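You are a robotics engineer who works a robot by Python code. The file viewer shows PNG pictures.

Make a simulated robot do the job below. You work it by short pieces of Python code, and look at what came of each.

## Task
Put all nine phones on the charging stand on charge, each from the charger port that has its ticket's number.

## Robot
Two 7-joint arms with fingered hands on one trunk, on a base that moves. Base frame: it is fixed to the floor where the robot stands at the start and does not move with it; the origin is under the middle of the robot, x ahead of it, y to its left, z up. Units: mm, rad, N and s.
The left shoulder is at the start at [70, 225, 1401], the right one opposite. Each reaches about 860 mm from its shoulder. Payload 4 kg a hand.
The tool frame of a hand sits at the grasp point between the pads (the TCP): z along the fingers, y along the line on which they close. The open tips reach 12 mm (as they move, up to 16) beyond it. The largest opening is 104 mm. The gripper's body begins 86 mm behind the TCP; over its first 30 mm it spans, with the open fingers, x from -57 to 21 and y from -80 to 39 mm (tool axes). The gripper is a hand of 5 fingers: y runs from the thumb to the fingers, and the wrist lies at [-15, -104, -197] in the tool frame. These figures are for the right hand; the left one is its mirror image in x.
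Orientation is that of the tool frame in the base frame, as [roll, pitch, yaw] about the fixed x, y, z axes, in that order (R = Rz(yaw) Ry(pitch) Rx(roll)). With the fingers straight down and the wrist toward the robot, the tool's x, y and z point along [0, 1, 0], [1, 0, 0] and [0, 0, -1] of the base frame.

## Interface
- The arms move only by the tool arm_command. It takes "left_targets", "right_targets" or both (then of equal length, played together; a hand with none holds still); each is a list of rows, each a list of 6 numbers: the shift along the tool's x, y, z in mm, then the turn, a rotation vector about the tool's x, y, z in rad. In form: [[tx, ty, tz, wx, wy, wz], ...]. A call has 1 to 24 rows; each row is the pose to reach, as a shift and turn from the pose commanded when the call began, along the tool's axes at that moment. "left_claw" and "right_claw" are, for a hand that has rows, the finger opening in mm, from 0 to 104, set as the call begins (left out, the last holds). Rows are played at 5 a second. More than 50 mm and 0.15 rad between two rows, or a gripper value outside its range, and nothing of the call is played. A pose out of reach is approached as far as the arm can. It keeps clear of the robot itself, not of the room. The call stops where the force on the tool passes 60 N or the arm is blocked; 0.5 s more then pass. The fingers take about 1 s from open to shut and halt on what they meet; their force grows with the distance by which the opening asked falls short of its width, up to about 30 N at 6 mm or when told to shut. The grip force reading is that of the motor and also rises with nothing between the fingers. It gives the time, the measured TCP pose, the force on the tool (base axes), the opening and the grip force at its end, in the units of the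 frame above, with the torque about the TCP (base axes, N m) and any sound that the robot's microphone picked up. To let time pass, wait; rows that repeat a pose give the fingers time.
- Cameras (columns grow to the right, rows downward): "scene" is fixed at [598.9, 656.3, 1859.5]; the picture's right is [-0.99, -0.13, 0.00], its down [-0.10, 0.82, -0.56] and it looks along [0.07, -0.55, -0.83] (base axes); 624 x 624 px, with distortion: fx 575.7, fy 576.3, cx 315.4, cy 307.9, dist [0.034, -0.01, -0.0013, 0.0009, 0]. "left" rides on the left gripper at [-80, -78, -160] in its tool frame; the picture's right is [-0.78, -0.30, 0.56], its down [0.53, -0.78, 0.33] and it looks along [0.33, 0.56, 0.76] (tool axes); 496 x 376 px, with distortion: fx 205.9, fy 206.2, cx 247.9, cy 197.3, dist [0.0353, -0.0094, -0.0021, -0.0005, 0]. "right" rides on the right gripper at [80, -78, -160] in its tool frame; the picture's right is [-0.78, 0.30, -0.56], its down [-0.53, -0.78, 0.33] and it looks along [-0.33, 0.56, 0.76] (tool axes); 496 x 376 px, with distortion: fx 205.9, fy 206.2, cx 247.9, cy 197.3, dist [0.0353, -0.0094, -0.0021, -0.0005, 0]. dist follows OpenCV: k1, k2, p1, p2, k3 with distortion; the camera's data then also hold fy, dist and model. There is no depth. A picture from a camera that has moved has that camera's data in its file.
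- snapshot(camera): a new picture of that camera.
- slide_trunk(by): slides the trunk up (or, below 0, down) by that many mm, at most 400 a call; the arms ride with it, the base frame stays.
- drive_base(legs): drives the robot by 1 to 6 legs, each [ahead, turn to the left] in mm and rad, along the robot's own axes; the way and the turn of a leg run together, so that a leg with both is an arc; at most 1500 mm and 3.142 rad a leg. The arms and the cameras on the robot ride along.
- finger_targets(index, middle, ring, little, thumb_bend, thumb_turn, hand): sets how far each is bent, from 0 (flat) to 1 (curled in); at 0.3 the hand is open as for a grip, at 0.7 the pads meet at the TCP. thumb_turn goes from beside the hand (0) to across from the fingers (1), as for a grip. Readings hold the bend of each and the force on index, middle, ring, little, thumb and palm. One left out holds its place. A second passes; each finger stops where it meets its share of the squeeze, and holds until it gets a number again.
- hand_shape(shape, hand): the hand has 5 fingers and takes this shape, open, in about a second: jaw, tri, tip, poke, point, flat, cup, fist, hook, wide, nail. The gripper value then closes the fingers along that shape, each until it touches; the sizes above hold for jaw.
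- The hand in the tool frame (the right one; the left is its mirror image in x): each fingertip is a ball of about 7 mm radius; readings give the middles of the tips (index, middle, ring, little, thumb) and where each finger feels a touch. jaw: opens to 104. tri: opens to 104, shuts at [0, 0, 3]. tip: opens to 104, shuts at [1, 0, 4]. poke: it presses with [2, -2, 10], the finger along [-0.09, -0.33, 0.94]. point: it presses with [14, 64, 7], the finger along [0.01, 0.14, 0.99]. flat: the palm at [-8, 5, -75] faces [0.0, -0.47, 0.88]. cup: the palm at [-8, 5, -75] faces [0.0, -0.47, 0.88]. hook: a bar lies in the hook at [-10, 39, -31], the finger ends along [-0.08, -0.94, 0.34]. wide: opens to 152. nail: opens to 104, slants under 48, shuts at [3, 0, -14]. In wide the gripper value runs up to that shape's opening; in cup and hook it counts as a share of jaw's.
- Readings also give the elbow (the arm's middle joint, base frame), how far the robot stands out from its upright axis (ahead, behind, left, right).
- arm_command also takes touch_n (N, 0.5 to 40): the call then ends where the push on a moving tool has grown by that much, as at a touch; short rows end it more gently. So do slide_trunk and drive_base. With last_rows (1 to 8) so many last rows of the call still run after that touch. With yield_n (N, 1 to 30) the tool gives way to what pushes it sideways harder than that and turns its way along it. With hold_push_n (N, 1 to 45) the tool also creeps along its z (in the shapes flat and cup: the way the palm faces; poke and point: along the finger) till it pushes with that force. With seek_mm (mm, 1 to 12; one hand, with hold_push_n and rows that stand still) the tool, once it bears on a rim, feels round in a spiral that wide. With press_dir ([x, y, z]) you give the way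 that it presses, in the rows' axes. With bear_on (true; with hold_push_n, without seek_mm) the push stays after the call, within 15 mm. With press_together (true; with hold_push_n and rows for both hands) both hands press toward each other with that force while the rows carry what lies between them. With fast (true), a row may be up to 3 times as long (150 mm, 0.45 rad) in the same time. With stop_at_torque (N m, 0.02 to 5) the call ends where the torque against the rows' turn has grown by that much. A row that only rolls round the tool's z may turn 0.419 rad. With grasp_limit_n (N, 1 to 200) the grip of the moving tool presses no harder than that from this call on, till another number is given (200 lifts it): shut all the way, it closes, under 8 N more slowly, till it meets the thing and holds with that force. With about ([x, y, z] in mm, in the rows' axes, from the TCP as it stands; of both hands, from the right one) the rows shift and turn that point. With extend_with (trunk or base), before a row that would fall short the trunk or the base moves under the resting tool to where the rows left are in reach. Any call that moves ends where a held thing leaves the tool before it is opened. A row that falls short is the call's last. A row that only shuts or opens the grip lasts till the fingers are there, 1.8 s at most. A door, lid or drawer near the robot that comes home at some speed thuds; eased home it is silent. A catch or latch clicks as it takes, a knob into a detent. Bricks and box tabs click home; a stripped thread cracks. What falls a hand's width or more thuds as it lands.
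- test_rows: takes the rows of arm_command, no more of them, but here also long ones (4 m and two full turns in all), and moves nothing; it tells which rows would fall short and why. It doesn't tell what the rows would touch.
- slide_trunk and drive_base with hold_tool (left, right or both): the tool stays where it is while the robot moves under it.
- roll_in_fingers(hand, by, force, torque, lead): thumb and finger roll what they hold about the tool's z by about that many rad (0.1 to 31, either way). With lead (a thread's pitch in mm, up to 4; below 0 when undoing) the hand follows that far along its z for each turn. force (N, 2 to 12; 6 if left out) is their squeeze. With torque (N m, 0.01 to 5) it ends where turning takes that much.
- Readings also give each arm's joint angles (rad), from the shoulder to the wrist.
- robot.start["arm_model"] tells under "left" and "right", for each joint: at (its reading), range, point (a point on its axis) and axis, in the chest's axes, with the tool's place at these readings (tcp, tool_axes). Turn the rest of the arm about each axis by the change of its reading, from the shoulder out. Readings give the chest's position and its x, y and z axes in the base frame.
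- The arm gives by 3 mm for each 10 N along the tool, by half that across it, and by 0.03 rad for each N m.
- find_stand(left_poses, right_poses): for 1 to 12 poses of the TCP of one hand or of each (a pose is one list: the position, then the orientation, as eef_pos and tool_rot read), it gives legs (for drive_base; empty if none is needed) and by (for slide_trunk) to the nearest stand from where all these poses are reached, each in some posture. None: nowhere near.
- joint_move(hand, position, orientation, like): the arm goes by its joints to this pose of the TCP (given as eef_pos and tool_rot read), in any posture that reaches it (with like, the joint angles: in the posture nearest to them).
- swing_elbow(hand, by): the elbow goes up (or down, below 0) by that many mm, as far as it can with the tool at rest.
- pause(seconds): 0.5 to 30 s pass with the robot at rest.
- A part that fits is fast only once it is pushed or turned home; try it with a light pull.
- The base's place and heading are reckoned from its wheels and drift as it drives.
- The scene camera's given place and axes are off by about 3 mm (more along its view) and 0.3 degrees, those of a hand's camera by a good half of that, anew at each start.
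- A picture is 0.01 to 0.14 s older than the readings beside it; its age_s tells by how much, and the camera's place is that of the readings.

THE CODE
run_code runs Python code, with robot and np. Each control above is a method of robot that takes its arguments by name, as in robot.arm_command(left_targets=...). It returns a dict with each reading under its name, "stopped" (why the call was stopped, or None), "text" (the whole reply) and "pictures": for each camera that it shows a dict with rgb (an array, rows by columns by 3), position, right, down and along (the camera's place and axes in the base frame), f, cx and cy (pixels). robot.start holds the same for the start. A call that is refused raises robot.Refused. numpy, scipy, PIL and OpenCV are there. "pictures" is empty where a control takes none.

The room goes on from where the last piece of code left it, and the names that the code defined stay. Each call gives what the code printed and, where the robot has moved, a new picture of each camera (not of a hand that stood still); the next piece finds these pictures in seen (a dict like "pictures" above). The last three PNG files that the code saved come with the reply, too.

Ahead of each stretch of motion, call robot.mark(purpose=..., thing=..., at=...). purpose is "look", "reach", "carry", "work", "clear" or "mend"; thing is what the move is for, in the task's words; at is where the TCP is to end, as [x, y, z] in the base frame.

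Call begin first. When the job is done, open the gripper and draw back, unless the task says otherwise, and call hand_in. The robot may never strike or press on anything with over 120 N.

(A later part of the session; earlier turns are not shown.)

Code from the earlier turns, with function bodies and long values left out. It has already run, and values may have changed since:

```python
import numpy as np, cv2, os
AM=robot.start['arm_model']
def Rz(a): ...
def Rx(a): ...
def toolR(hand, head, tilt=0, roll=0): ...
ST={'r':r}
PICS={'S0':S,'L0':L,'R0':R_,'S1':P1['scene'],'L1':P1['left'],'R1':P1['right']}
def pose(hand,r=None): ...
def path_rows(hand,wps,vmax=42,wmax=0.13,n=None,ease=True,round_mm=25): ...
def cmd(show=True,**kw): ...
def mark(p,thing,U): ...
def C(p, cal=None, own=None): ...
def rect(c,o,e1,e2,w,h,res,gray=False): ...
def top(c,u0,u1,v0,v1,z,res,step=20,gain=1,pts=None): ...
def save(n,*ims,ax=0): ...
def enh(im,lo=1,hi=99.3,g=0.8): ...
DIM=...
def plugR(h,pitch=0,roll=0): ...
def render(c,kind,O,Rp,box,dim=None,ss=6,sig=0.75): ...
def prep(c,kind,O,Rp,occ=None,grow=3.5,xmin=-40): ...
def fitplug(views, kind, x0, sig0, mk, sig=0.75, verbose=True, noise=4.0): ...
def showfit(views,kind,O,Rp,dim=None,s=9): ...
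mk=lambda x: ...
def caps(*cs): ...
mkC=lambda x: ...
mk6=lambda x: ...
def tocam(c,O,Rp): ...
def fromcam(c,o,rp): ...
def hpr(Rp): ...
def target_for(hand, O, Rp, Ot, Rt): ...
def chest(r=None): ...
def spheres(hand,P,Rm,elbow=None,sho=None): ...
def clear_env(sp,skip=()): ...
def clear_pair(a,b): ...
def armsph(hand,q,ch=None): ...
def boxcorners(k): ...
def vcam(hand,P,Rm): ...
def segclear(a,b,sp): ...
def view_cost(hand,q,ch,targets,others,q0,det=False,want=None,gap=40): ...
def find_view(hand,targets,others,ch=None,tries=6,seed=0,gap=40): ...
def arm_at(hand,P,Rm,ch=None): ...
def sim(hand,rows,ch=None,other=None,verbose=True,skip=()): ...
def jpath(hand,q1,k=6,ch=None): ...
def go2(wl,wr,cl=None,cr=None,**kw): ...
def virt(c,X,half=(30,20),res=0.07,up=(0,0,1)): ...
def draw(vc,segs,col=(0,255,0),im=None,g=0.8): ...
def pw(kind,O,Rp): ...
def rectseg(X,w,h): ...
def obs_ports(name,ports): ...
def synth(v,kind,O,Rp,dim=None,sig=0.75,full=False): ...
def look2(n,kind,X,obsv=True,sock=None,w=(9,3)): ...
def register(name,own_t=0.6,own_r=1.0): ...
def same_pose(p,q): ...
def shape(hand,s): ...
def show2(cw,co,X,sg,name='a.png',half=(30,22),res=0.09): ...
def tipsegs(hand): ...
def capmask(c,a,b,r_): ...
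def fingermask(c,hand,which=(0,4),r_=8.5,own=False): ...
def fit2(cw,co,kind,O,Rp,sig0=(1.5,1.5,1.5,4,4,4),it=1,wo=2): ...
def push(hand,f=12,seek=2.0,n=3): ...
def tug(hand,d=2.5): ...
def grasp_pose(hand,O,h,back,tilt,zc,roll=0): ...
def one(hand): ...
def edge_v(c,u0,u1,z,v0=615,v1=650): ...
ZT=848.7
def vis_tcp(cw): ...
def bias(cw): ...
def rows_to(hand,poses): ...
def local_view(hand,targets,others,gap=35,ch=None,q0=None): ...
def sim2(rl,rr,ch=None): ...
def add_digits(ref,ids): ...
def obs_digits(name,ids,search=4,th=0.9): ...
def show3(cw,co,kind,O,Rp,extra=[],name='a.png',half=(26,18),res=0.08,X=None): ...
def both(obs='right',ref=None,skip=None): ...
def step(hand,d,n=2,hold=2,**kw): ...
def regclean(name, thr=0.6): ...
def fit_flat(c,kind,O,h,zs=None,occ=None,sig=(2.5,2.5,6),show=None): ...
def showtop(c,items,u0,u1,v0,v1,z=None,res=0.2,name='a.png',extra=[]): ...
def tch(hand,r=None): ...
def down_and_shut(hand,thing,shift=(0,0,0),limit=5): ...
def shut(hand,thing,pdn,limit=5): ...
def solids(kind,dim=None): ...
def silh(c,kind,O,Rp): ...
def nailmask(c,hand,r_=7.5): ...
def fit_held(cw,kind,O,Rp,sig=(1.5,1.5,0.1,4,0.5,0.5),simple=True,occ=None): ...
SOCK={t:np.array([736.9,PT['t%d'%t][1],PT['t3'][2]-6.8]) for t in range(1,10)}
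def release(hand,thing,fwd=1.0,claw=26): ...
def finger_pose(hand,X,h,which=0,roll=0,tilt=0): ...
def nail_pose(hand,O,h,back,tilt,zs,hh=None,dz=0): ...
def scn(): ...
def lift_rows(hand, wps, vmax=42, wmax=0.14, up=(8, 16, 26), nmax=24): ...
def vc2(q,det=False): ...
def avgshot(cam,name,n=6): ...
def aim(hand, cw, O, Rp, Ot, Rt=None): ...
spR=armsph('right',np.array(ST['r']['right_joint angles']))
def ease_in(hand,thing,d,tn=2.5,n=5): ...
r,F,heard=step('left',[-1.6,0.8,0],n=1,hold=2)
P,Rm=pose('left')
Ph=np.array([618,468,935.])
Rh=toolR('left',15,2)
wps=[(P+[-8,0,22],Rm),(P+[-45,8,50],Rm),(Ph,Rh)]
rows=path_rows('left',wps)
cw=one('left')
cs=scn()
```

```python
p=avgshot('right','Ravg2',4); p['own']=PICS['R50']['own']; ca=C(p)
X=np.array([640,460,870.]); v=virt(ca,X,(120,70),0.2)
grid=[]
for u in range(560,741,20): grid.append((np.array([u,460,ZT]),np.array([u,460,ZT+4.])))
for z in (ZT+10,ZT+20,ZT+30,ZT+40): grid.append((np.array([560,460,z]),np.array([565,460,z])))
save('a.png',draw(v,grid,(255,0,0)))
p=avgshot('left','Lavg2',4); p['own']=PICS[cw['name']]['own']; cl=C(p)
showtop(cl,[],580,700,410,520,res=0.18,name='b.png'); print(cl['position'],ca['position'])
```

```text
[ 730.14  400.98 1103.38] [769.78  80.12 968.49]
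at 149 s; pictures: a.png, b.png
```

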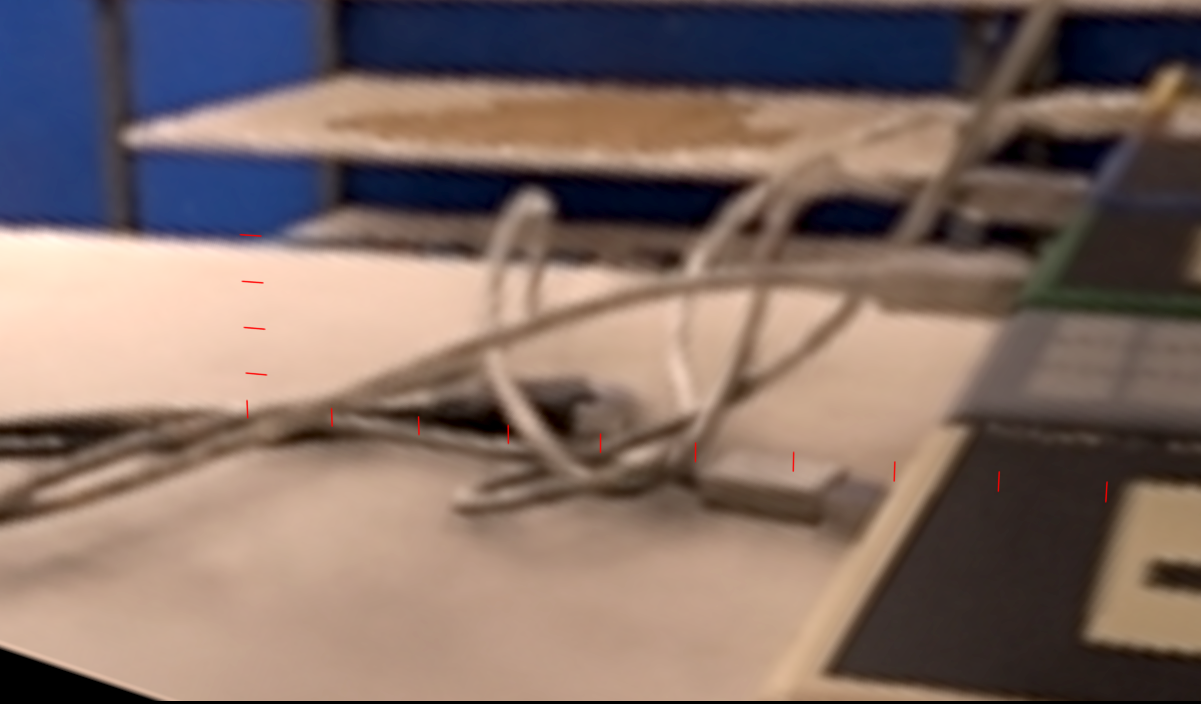

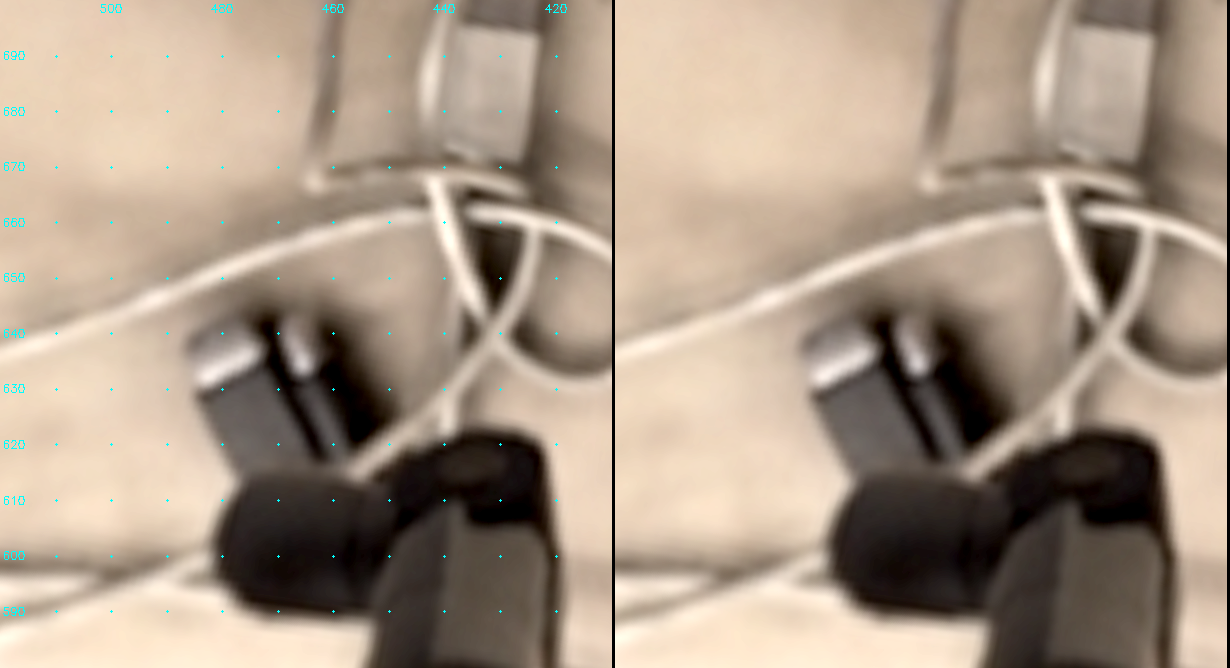

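```python
v=virt(ca,X,(120,70),0.2)
def vray(c,X,half,res,px,up=(0,0,1)):
    n=X-c['position']; n/=np.linalg.norm(n); r=np.cross(n,up); r/=np.linalg.norm(r); d=np.cross(n,r)
    Q=X+r*(px[0]*res-half[0])+d*(px[1]*res-half[1]); e=Q-c['position']; return c['position'],e/np.linalg.norm(e)
side=[(610,487),(590,480),(560,462),(530,432),(505,390),(492,345),(492,290),(500,240),(520,200),(540,195)]
topp=[(660,423),(650,425),(640,431),(630,439),(622,447),(616,455),(601,480),(595,495),(587,520),(580,545)]
def dens(a,k=20): a=np.array(a,float); t=np.linspace(0,len(a)-1,k*(len(a)-1)+1); return np.c_[[np.interp(t,np.arange(len(a)),a[:,i]) for i in range(2)]].T
for px in side:
    o,e=vray(ca,X,(120,70),0.2,px); best=None
    for q in dens(topp):
        e2=np.r_[q,ZT+6]-cl['position']; e2/=np.linalg.norm(e2); t=np.linalg.lstsq(np.c_[e,-e2],cl['position']-o,rcond=None)[0]; A=o+e*t[0]; B=cl['position']+e2*t[1]; d=np.linalg.norm(A-B)
        if best is None or d<best[0]: best=(d,B)
    print(px,round(best[0],1),(best[1]-[0,0,ZT]).round(0))
```

```text
(610, 487) 0.0 [654. 424.   5.]
(590, 480) 0.1 [650. 425.   6.]
(560, 462) 0.1 [642. 430.   7.]
(530, 432) 0.1 [634. 437.  10.]
(505, 390) 0.1 [625. 447.  15.]
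(492, 345) 0.1 [615. 464.  20.]
(492, 290) 0.0 [584. 541.  13.]
(500, 240) 2.1 [602. 508.  32.]
(520, 200) 1.3 [608. 502.  43.]
(540, 195) 0.0 [626. 462.  52.]
at 149 s; pictures: none, as the robot has not moved
```

```python
occ=fingermask(cl,'left',r_=9)
OA,RA=fit_flat(cl,'A',[634,479],27,occ=occ); OB,RB=fit_flat(cl,'B',[632,464],30,occ=occ)
vl=virt(cl,OB-RB[:,0]*3,(30,22),0.1,up=(0,1,0)); 
im=np.clip((vl['rgb']/255.)**0.5*300,0,255).astype(np.uint8); vl2=dict(vl); vl2['rgb']=im
save('a.png',draw(vl2,[]),draw(vl2,silh(cl,'A',OA,RA)+silh(cl,'B',OB,RB)),ax=1)
for h in (0,10,20,28):
  for t in (0,6):
    Pt,Rt=nail_pose('left',OB,h,13,t,ZT); q,e,sp=arm_at('left',Pt,Rt); print(h,t,q.round(2),round(e,1))
print(np.array(AM['left']['range']).round(2))
```

```text
fit [633.02 478.61 852.7   26.31  -0.    -0.01] sd [0.07 0.07 0.02 0.34 0.05 0.05] rms 7.9
 fit [633.44 465.75 852.45  30.13   0.    -0.  ] sd [0.13 0.08 0.02 0.49 0.05 0.05] rms 11.7
0 0 [ 0.83  0.18 -1.76  1.34  0.68 -1.78  2.85] 0.0
0 6 [ 0.82  0.2  -1.79  1.4   0.6  -1.77  2.95] 0.0
10 0 [ 0.81  0.15 -1.69  1.27  0.73 -1.81  2.93] 0.0
10 6 [ 0.76  0.17 -1.66  1.32  0.6  -1.83  3.  ] 0.0
20 0 [ 0.73  0.12 -1.53  1.19  0.69 -1.87  2.98] 0.0
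20 6 [ 0.63  0.13 -1.42  1.24  0.47 -1.92  2.99] 0.0
28 0 [ 0.65  0.09 -1.34  1.14  0.58 -1.93  2.99] 0.0
28 6 [ 0.56  0.08 -1.26  1.18  0.38 -1.97  3.  ] 0.0
[[-1.15  2.97]
 [-0.4   2.57]
 [-2.57  2.57]
 [ 0.03  2.51]
 [-2.86  2.86]
 [-2.01  2.01]
 [-3.    3.  ]]
at 149 s; pictures: a.png
```

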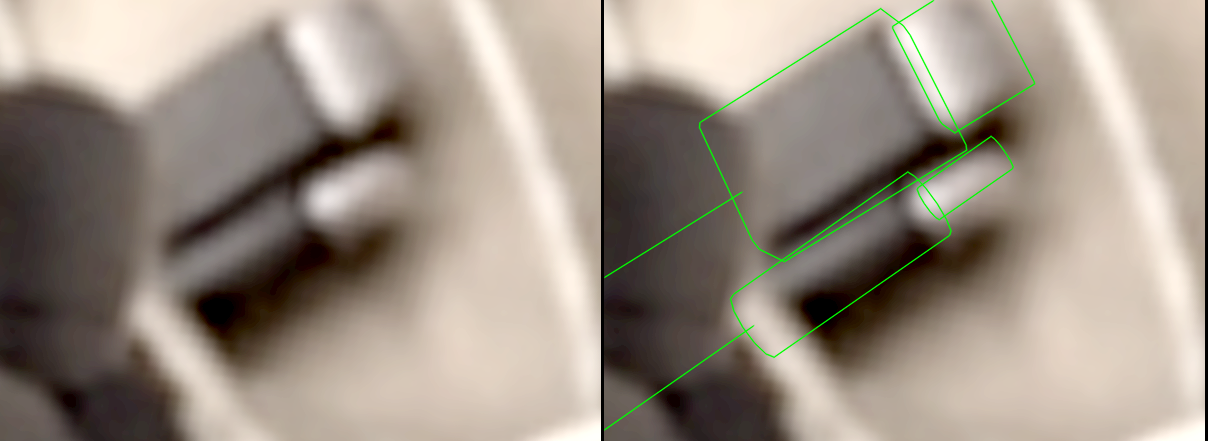

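```python
def safe(hand,rows,other=None,lim=None,skip=(),ik=1.0):
    q,w=sim(hand,rows,other=other,skip=skip); lim=dict(dict(table=-6,table2=-6,stand=-3,other=15),**(lim or {}))
    bad={k:v for k,v in w.items() if (v[0]<-ik if k=='ikerr' else v[0]<lim.get(k,6))}
    if bad: raise Exception('unsafe '+str(bad))
    return rows
b=bias(cw); print(b)
Xi=OA-RA[:,0]*12.5+RA[:,1]*1.5; Xi[2]=ZT+8+7+7
Rg=toolR('left',8,0,-7); tipl=np.array([-1.0,35.3,1.9]); Pt=Xi-Rg@tipl+b; print(Pt,'thumb',Pt+Rg@[0,-36,1.9])
P,Rm=pose('left')
rows=safe('left',path_rows('left',[(Pt+[8,0,28],Rg),(Pt,Rg)]),spR)
mark('reach','black cable, USB-A plug: slide it off the barrel plug',Pt); r=cmd(left_targets=rows+[rows[-1]],left_claw=56.)
cw=one('left'); showtop(cw,[('A',OA,RA),('B',OB,RB)],570,690,400,520,res=0.2,name='b.png',extra=tipsegs('left'))
P,Rm=pose('left'); print(P+Rm@np.array(r['left_fingertips'][0])-bias(cw),Xi)
```

```text
[-0.12 -1.33 -0.2 ]
[624.88 438.47 876.69] thumb [629.89 402.86 879.19]
left 4 rows; q [ 0.84  0.2  -1.63  1.43  0.76 -1.81  2.93] {'table': (31.3, 3), 'ikerr': (-0.2, 0)}
t 150.6 stopped None
  left P [625.  438.8 876.9] h/t/r [ 7.9  0.1 -7.4] F [ 0.3  0.3 -0.5] w 55.6 g 0.1 tips [-0.2, 34.8, -7.9] [1.2, -35.9, -9.2] ff [0.1, 0.1, 0.1, 0.0, 0.0, 0.0] elb [ 504.  632. 1179.] q [ 0.84  0.2  -1.64  1.44  0.76 -1.8   2.94]
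  >> left joints allow a turn about the tool's z of: [6.283, -0.349]
L61 own [ 0.14  0.42 -0.14  1.22  0.06  1.11] rms px 0.45
[619.84 474.15 880.13] [621.15 474.41 870.7 ]
at 151 s; pictures: scene, left, b.png
```

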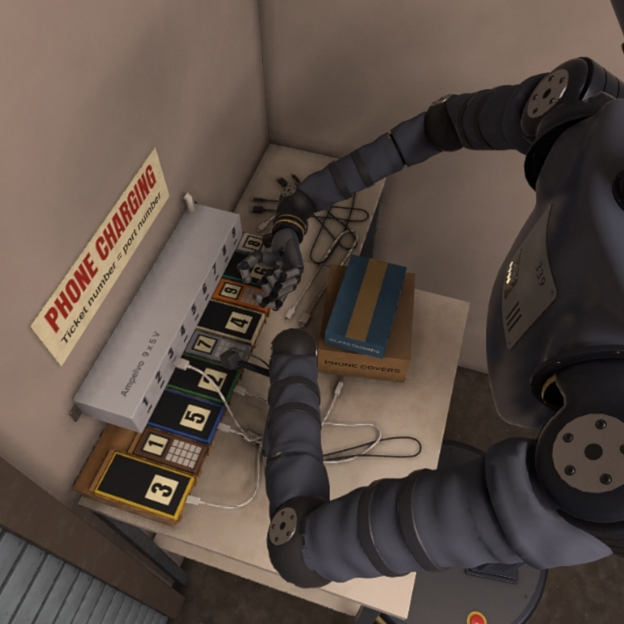

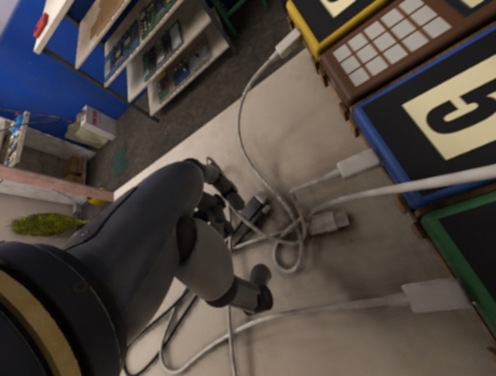

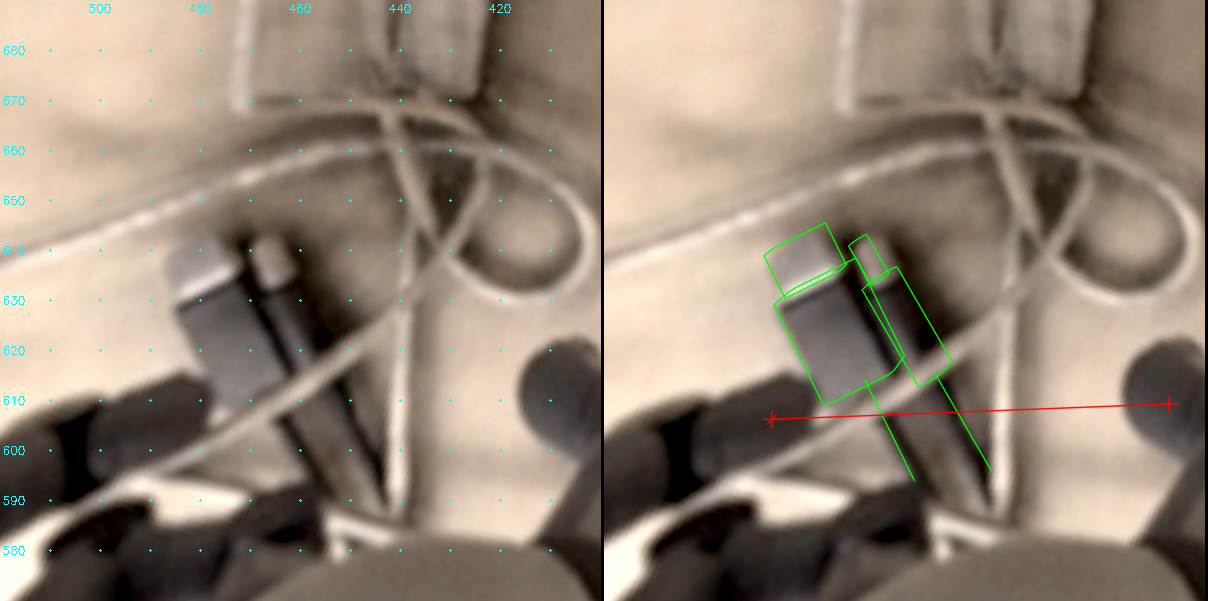

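```python
P,Rm=pose('left'); b=bias(cw)
Xi=OA-RA[:,0]*11.5+RA[:,1]*1.5; Xi[2]=ZT+8+7+2.5
Pt=Xi-Rm@np.array([-0.5,42.3,1.9])+b; print(Pt-P)
rows=path_rows('left',[(Pt,Rm)],n=3); r=cmd(left_targets=rows+[rows[-1]],left_claw=70.)
P,Rm=pose('left'); print(P+Rm@np.array(r['left_fingertips'][0])-b,Xi)
pdn=down_and_shut('left','')
cw=one('left'); showtop(cw,[('A',OA,RA),('B',OB,RB)],570,690,400,520,res=0.2,name='b.png',extra=tipsegs('left'))
```

```text
[ 2.75 -5.46 -3.25]
t 151.6 stopped None
  left P [627.5 433.8 873.3] h/t/r [ 7.9 -0.1 -7.3] F [-0.5  0.3  3. ] w 70.0 g 0.0 tips [-0.2, 43.0, 1.5] [-0.6, -43.7, 2.5] ff [2.8, 0.1, 0.0, 0.0, 0.0, 0.0] elb [ 509.  624. 1181.] q [ 0.84  0.18 -1.64  1.41  0.76 -1.8   2.93]
  >> left joints allow a turn about the tool's z of: [6.283, -0.524]
[621.35 476.1  866.24] [622.05 474.85 866.2 ]
 down [627.2 433.9 873.7] Fz [-0.73, 0.74, 3.86] ff [3.1, 0.1, 0.0, 0.1, 0.0, 0.0] touch {0: [-3.6, 45.9, 10.3]} z [np.float64(857.9)]
L62 own [-0.18 -0.94  0.16 -0.07 -0.02 -0.54] rms px 0.35
at 153 s; pictures: scene, left, b.png
```

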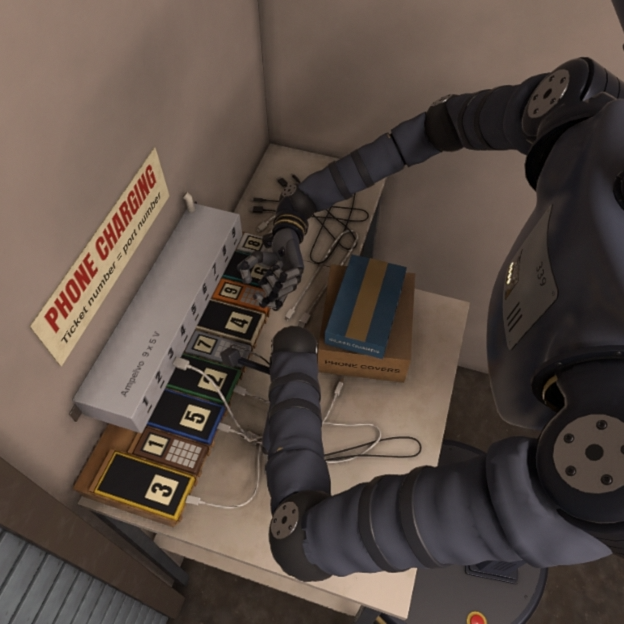

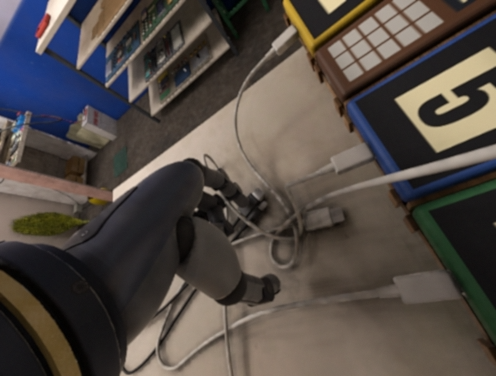

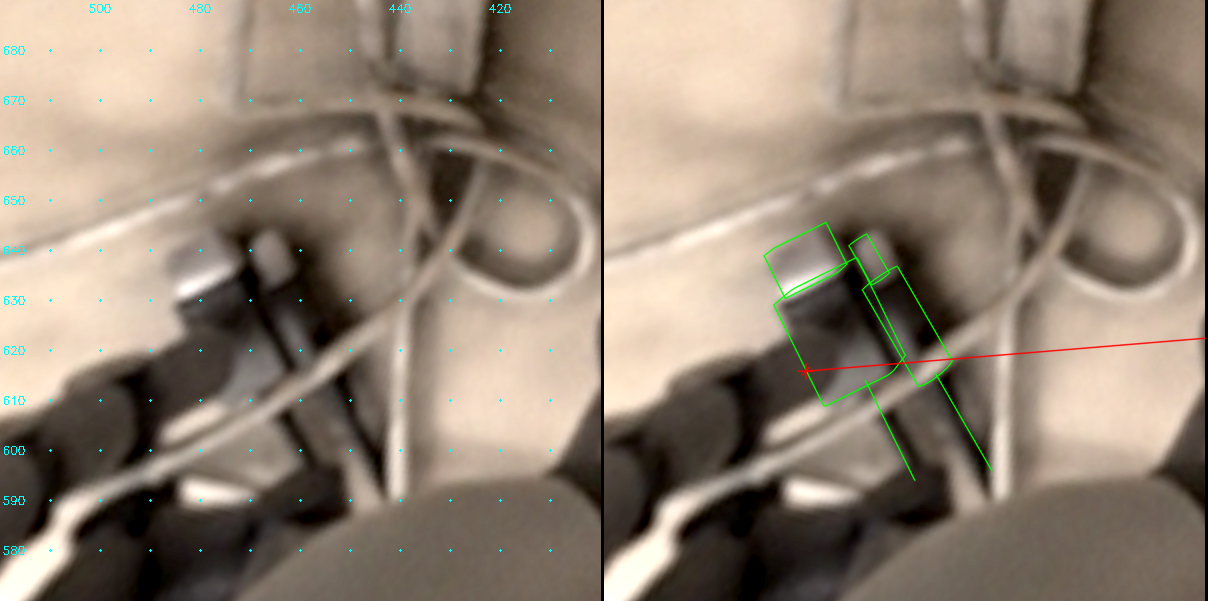

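```python
P,Rm=pose('left'); d=np.array([-7,37,0.])
mark('work','slide the black USB-A plug off the barrel plug',P+d)
rows=safe('left',path_rows('left',[(P+d,Rm)],n=5),spR)
r=cmd(left_targets=rows,hold_push_n=3,press_dir=pdn); print(tch('left'))
cw=one('left'); showtop(cw,[('B',OB,RB)],570,690,420,540,res=0.2,name='b.png',extra=tipsegs('left'))
```

```text
left 5 rows; q [ 0.84  0.29 -1.64  1.49  0.75 -1.79  2.92] {'table': (28.2, 0), 'ikerr': (-0.1, 2)}
t 154.3 stopped None
  left P [621.6 469.5 870.5] h/t/r [ 7.9 -0.  -7.4] F [ 0.6  0.2 -0.1] w 70.3 g 0.0 tips [-0.1, 41.4, 2.9] [-0.6, -43.7, 2.5] ff [0.1, 0.1, 0.0, 0.1, 0.0, 0.0] elb [ 498.  658. 1181.] q [ 0.83  0.29 -1.63  1.49  0.74 -1.78  2.92]
  >> left joints allow a turn about the tool's z of: [6.283, -0.524]
None
L63 own [-0.   -1.08  1.15  1.23 -0.17  0.15] rms px 0.35
at 154 s; pictures: scene, left, b.png
```

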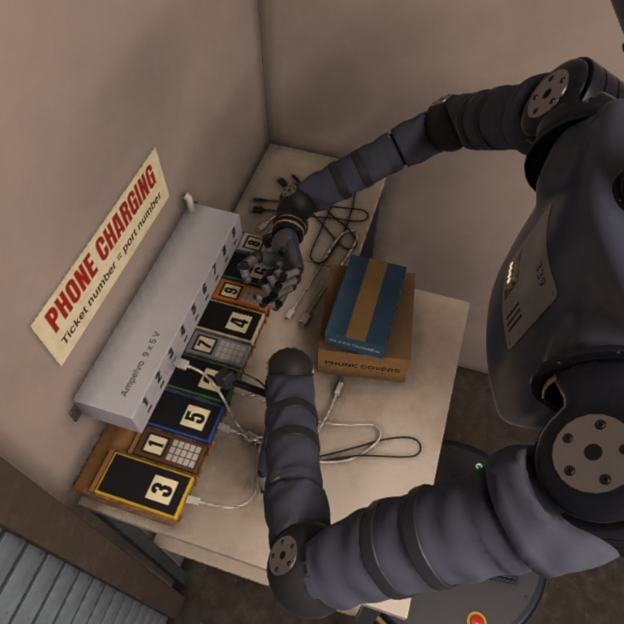

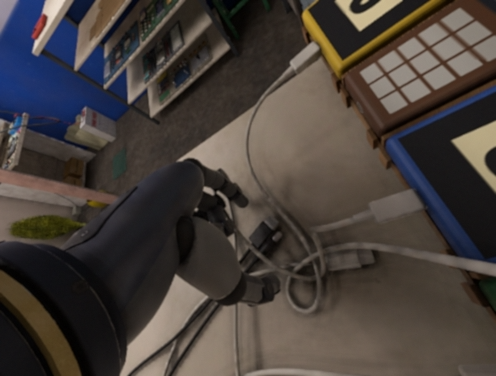

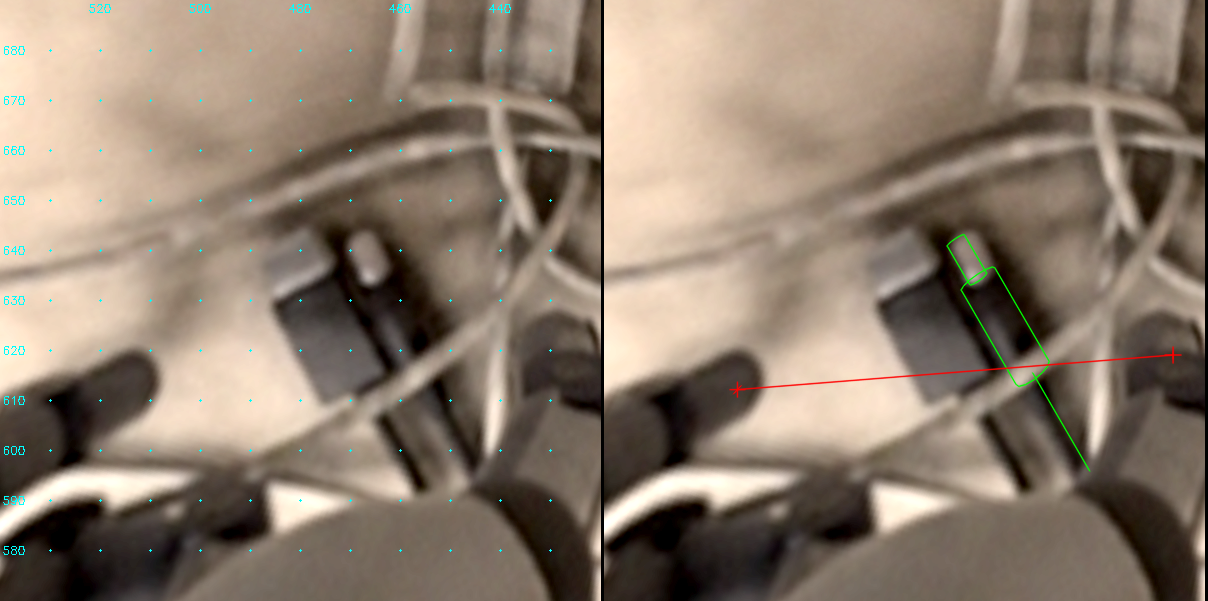

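```python
cams=[C(PICS[k]) for k in ('L59','L61','L62','L63')]
ims=[]
for c in cams:
    im=rect(c,np.r_[(OA[:2]+OB[:2])/2-Rz(27)[:2,0]*6,ZT+8],Rz(27)[:,0],-Rz(27)[:,1],48,40,0.1)
    im=np.ascontiguousarray(np.clip((im/255.)**0.5*320-20,0,255).astype(np.uint8))
    for k in range(0,400,50): cv2.line(im,(0,k),(8,k),(0,255,255),1)
    ims.append(im); print(c['position'].round(0), (Rz(27).T@(c['position']-np.r_[(OA[:2]+OB[:2])/2,ZT+8])).round(0))
save('a.png',np.concatenate(ims[:2],1),np.concatenate(ims[2:],1))
```

```text
[ 730.  401. 1103.] [  54. -107.  247.]
[ 711.  394. 1044.] [  33. -105.  187.]
[ 713.  389. 1041.] [  33. -111.  184.]
[ 707.  427. 1037.] [ 45. -74. 181.]
at 154 s; pictures: a.png
```

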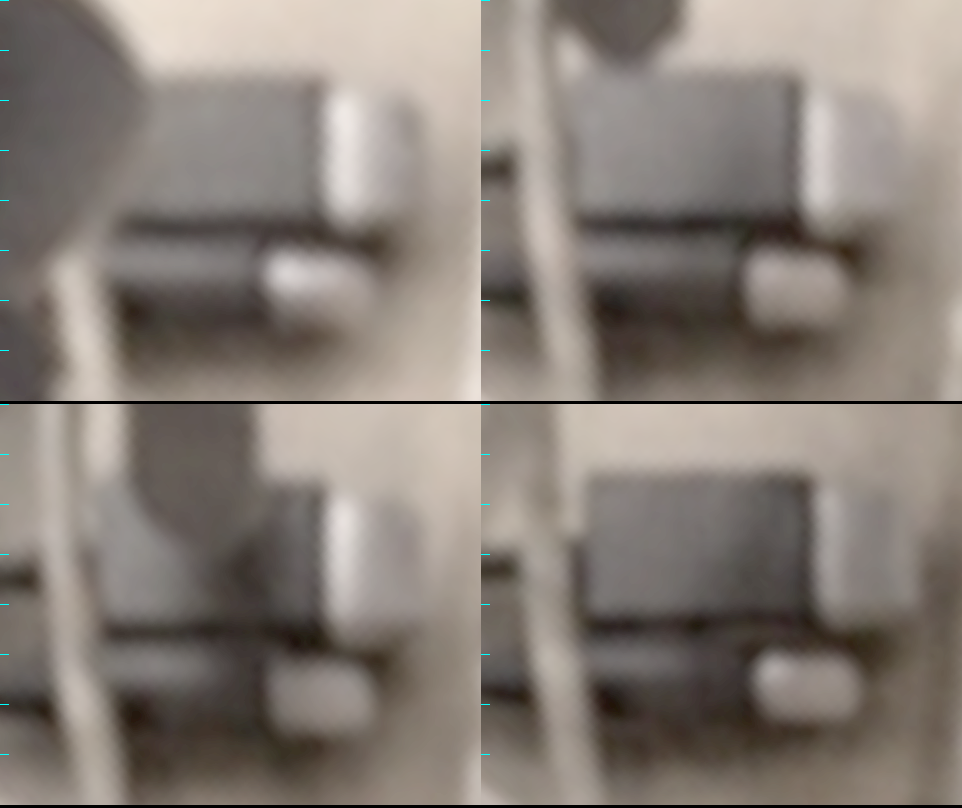

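```python
R27=Rz(27); cen=np.r_[(OA[:2]+OB[:2])/2-R27[:2,0]*6,ZT+8]
edge=cen-R27[:,1]*1.2+R27[:,0]*(-3.5)   # point on K1A's right top edge, 12 mm behind its front
Xn=edge-R27[:,1]*2.0+[0,0,2.0]; b=np.array([0.3,-0.3,0.6])
print(bias(cw),bias(C(PICS['L63'])))
Rg=toolR('left',24,0,-7); Pt=Xn-Rg@np.array([0,45.2,10.6])+bias(cw); P,Rm=pose('left'); print(Xn,Pt,P)
rows=safe('left',path_rows('left',[(P+[3,-4,11],Rm),(Pt+[2,3,9],Rg),(Pt,Rg)],n=6),spR)
mark('reach','black cable, USB-A plug: hook it with the nail',Pt); r=cmd(left_targets=rows+[rows[-1]]); print(tch('left'))
cw=one('left'); P,Rm=pose('left'); Xr=P+Rm@np.array([0,45.2,10.6])-bias(cw); print('nail rel edge',R27.T@(Xr-edge))
def grooveim(c):
    im=rect(c,cen,R27[:,0],-R27[:,1],60,60,0.1); return np.ascontiguousarray(np.clip((im/255.)**0.5*320-20,0,255).astype(np.uint8))
save('a.png',grooveim(cw))
```

```text
[ 0.8  -2.27  0.21] [ 0.8  -2.27  0.21]
[626.22 465.01 858.7 ] [644.73 422.94 874.94] [621.6  469.47 870.5 ]
left 6 rows; q [ 0.74  0.09 -1.39  1.24  0.68 -1.9   3.  ] {'table': (29.5, 5), 'ikerr': (-0.2, 0)}
t 156.2 stopped None
  left P [643.6 423.7 875.3] h/t/r [23.9 -0.3 -6.9] F [-1.5  0.3 -0.9] w 70.3 g 0.1 tips [-0.1, 41.4, 2.9] [-0.6, -43.7, 2.5] ff [0.1, 0.0, 0.0, 0.0, 0.0, 0.1] elb [ 492.  594. 1160.] q [ 0.74  0.1  -1.41  1.23  0.7  -1.89  3.  ]
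  >> left joints allow a turn about the tool's z of: [6.283, -0.175]
None
L64 own [ 0.27 -0.82  0.55 -0.44 -0.16 -0.78] rms px 0.41
nail rel edge [-0.53 -1.91  2.26]
at 156 s; pictures: scene, left, a.png
```

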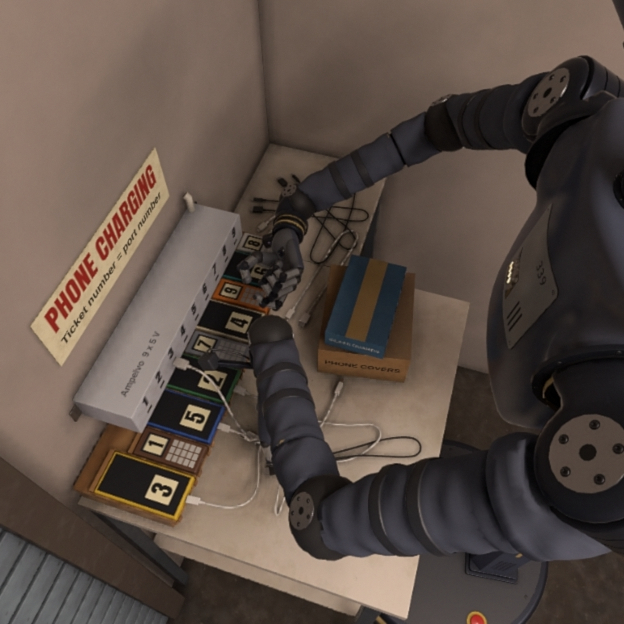

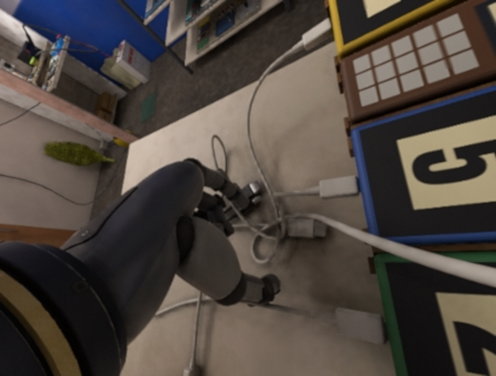

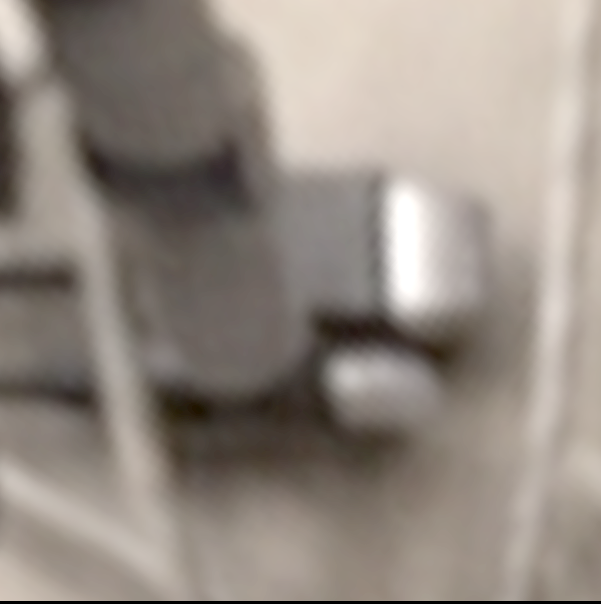

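```python
mark('work','slide the black USB-A plug off the barrel plug',pose('left')[0]+R27[:,1]*36)
pdn=down_and_shut('left','')
P,Rm=pose('left'); t=tch('left')
if t and 0 in t: print('contact rel edge',R27.T@(P+Rm@np.array(t[0])-bias(cw)-edge))
rows=rows_to('left',[(P+R27[:,1]*d,Rm) for d in (1,2,3.5,5.5,8)])
r=cmd(left_targets=rows,hold_push_n=2,press_dir=pdn); print(tch('left'))
cw=one('left'); save('a.png',grooveim(cw))
```

```text
down [643.9 424.5 871.8] Fz [-0.03, 0.46, 1.14] ff [3.0, 0.0, 0.0, 0.0, 0.1, 0.0] touch {0: [-1.3, 43.0, 9.1]} z [np.float64(857.7)]
contact rel edge [ 0.7  -3.96  4.09]
t 158.8 stopped None
  left P [639.2 429.6 870.5] h/t/r [23.8 -0.2 -6.9] F [ 0.4 -0.1  0.5] w 70.2 g 0.0 tips [-0.1, 41.4, 2.9] [-0.6, -43.7, 2.5] ff [0.3, 0.0, 0.0, 0.0, 0.1, 0.0] elb [ 493.  599. 1160.] q [ 0.74  0.12 -1.41  1.25  0.7  -1.88  3.  ]
  >> left joints allow a turn about the tool's z of: [6.283, -0.175]
None
L65 own [ 0.47 -1.27 -0.41  0.53  0.2  -0.41] rms px 0.42
at 159 s; pictures: scene, left, a.png
```

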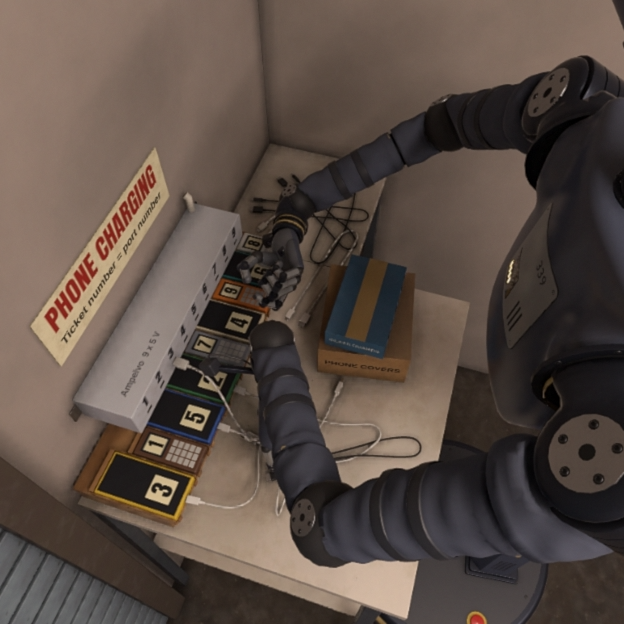

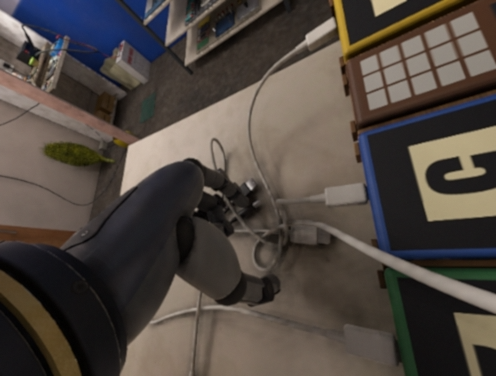

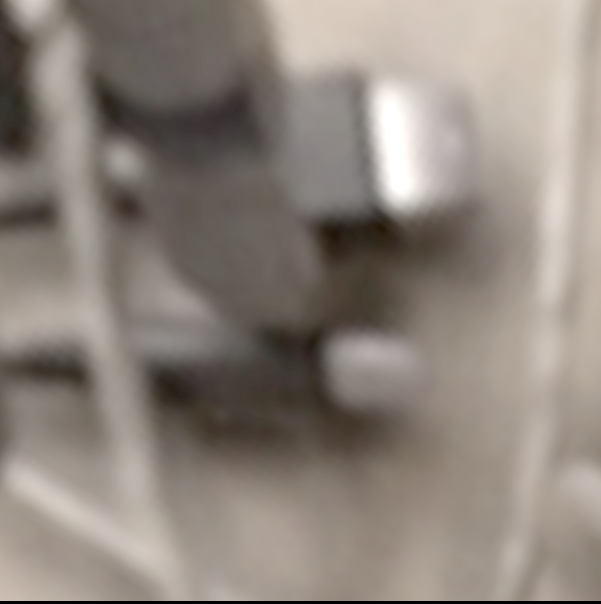

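```python
P,Rm=pose('left')
rows=safe('left',path_rows('left',[(P+[-1.5,4,-2.5],Rm),(P+[-7,27,-3],Rm)],n=4),spR)
r=cmd(left_targets=rows); print(tch('left'))
cw=one('left'); showtop(cw,[('B',OB,RB)],570,690,420,540,res=0.2,name='b.png',extra=tipsegs('left'))
```

```text
left 4 rows; q [ 0.72  0.19 -1.41  1.32  0.69 -1.87  3.  ] {'table': (22.0, 3), 'ikerr': (-0.1, 1)}
t 160.3 stopped None
  left P [634.  458.4 868. ] h/t/r [23.9 -0.3 -6.9] F [ 0.2  0.2 -0.8] w 70.3 g 0.1 tips [-0.1, 41.4, 2.9] [-0.6, -43.7, 2.5] ff [0.0, 0.0, 0.0, 0.0, 0.1, 0.0] elb [ 480.  624. 1157.] q [ 0.72  0.19 -1.4   1.32  0.69 -1.87  2.99]
  >> left joints allow a turn about the tool's z of: [6.283, -0.175]
None
L66 own [ 0.71 -0.55  0.55  0.35 -0.07 -0.52] rms px 0.43
at 160 s; pictures: scene, left, b.png
```

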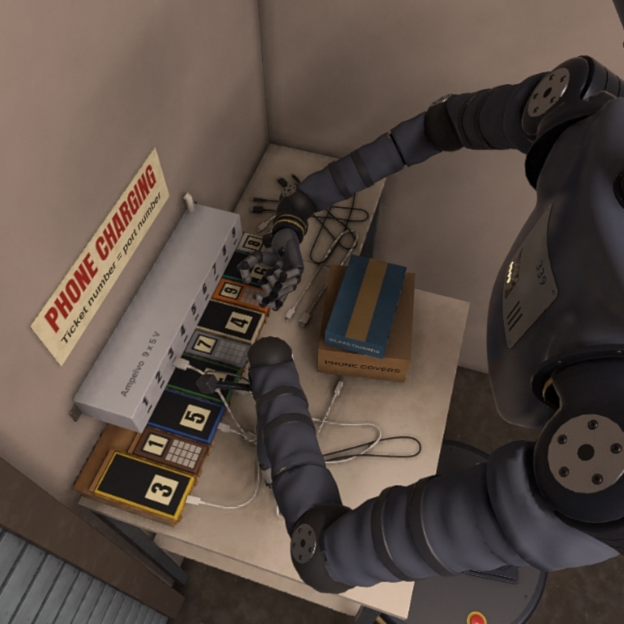

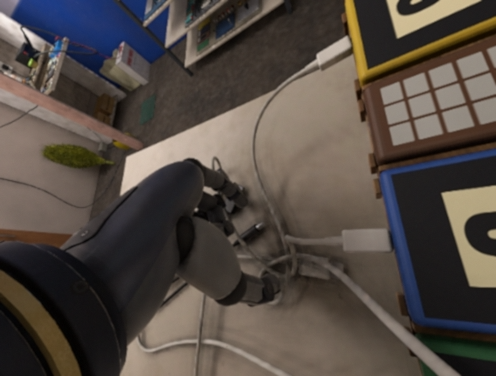

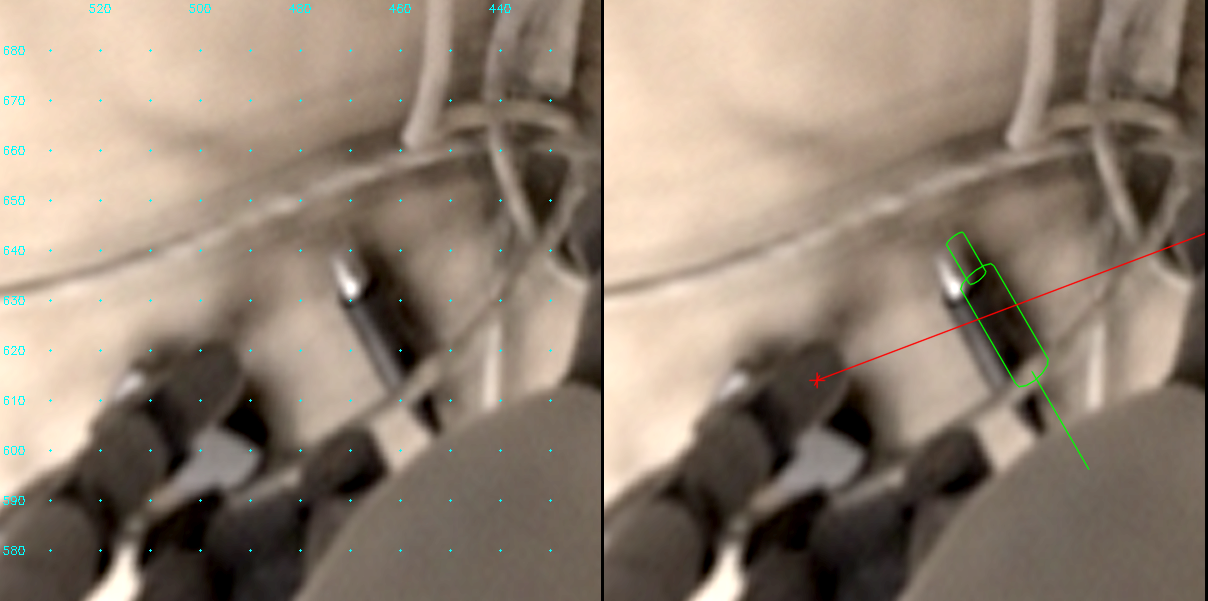

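```python
p=avgshot('left','Lavg3',4); p['own']=PICS[cw['name']]['own']; cl=C(p)
OB=np.array([631,468,ZT+4.2]); best=[]
occ=fingermask(cl,'left',r_=9)|capmask(cl,np.array([640,432,ZT+7]),np.array([606,475,ZT+20]),5)
import io,contextlib
for db in (7.5,8.5,9.5):
  for dp,lp in ((4.5,9.5),(5.5,9.5),(5.5,11)):
    DIM['B']={'body':(22,db,db),'metal':(lp,dp,dp)}
    f=io.StringIO()
    with contextlib.redirect_stdout(f): O_,R_=fit_flat(cl,'B',OB,28,occ=occ)
    print(db,dp,lp,f.getvalue().strip())
DIM['B']={'body':(22,8.5,8.5),'metal':(9.5,5.5,5.5)}
OB,RB=fit_flat(cl,'B',OB,28,occ=occ)
vl=virt(cl,OB-RB[:,0]*6,(24,18),0.08,up=(0,1,0)); vl2=dict(vl); vl2['rgb']=np.clip((vl['rgb']/255.)**0.6*300-10,0,255).astype(np.uint8)
save('a.png',draw(vl2,[]),draw(vl2,silh(cl,'B',OB,RB)),ax=1)
```

```text
7.5 4.5 9.5 fit [630.8  469.27 852.45  29.59   0.    -0.  ] sd [0.1  0.09 0.02 0.34 0.05 0.05] rms 5.8
7.5 5.5 9.5 fit [630.9  468.87 852.45  28.81   0.01  -0.  ] sd [0.09 0.08 0.02 0.37 0.05 0.05] rms 6.2
7.5 5.5 11 fit [630.9  469.51 852.45  29.75   0.    -0.  ] sd [0.1  0.08 0.02 0.34 0.05 0.05] rms 6.3
8.5 4.5 9.5 fit [631.09 468.82 852.95  29.07   0.    -0.  ] sd [0.1  0.08 0.02 0.32 0.05 0.05] rms 5.8
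8.5 5.5 9.5 fit [631.19 468.51 852.95  28.42   0.    -0.  ] sd [0.09 0.08 0.02 0.33 0.05 0.05] rms 6.1
8.5 5.5 11 fit [631.04 468.5  852.95  28.45   0.    -0.  ] sd [0.09 0.08 0.02 0.32 0.05 0.05] rms 6.4
9.5 4.5 9.5 fit [631.56 468.47 853.45  28.42   0.    -0.  ] sd [0.1  0.07 0.02 0.3  0.05 0.05] rms 5.9
9.5 5.5 9.5 fit [631.62 468.23 853.45  27.96   0.    -0.  ] sd [0.09 0.07 0.02 0.31 0.05 0.05] rms 6.2
9.5 5.5 11 fit [631.53 468.15 853.45  27.85   0.    -0.  ] sd [0.09 0.07 0.02 0.3  0.05 0.05] rms 6.5
 fit [631.19 468.51 852.95  28.42   0.    -0.  ] sd [0.09 0.08 0.02 0.33 0.05 0.05] rms 6.1
at 160 s; pictures: a.png
```

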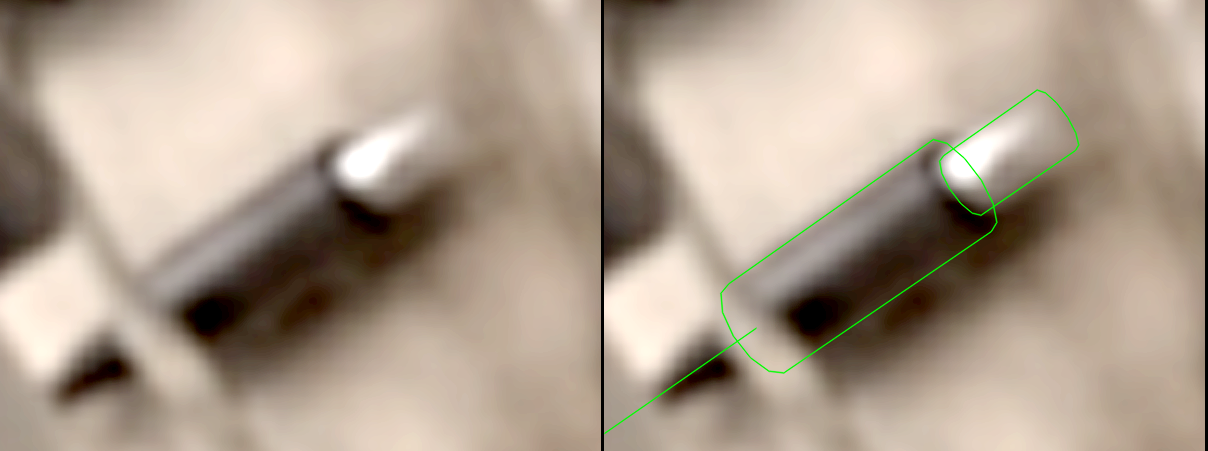

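```python
P,Rm=pose('left'); b=bias(cw); print(b); hb=28.4
Pa,Rg=nail_pose('left',OB,hb,-8,2,ZT,hh=23,dz=13); Pb,_=nail_pose('left',OB,hb,-3,2,ZT,hh=23,dz=6); Pc,_=nail_pose('left',OB,hb,13,2,ZT,hh=23,dz=4.5)
print(Pa,Pb,Pc)
rows=safe('left',path_rows('left',[(P+[3,0,12],Rm),(Pa+b+[0,0,10],Rg),(Pb+b,Rg),(Pc+b,Rg)],n=8),spR)
mark('reach','black cable, barrel plug for phone 1',Pc); r=cmd(left_targets=rows+[rows[-1]],left_claw=19.); print(tch('left'))
cw=one('left'); showtop(cw,[('B',OB,RB)],570,690,410,530,res=0.2,name='b.png',extra=tipsegs('left'))
```

```text
[ 0.6  -0.7   0.33]
[637.03 473.22 855.86] [632.63 470.84 848.86] [618.55 463.23 847.36]
left 8 rows; q [ 0.68  0.12 -1.44  1.21  0.6  -1.92  3.  ] {'table': (4.0, 7), 'ikerr': (-0.2, 6)}
t 162.5 stopped None
  left P [618.5 462.5 848.6] h/t/r [23.3  2.2  0.1] F [ 0.3 -0.7  0.6] w 18.4 g 0.0 tips [-2.9, 15.8, -13.4] [-1.8, -16.6, -14.4] ff [0.0, 0.1, 0.0, 0.1, 0.0, 0.1] elb [ 472.  600. 1144.] q [ 0.68  0.12 -1.44  1.22  0.6  -1.92  3.01]
  >> left joints allow a turn about the tool's z of: [6.283, -0.175]
None
L67 own [ 0.53  0.24  0.01 -0.17  0.11  0.14] rms px 0.06
at 163 s; pictures: scene, left, b.png
```

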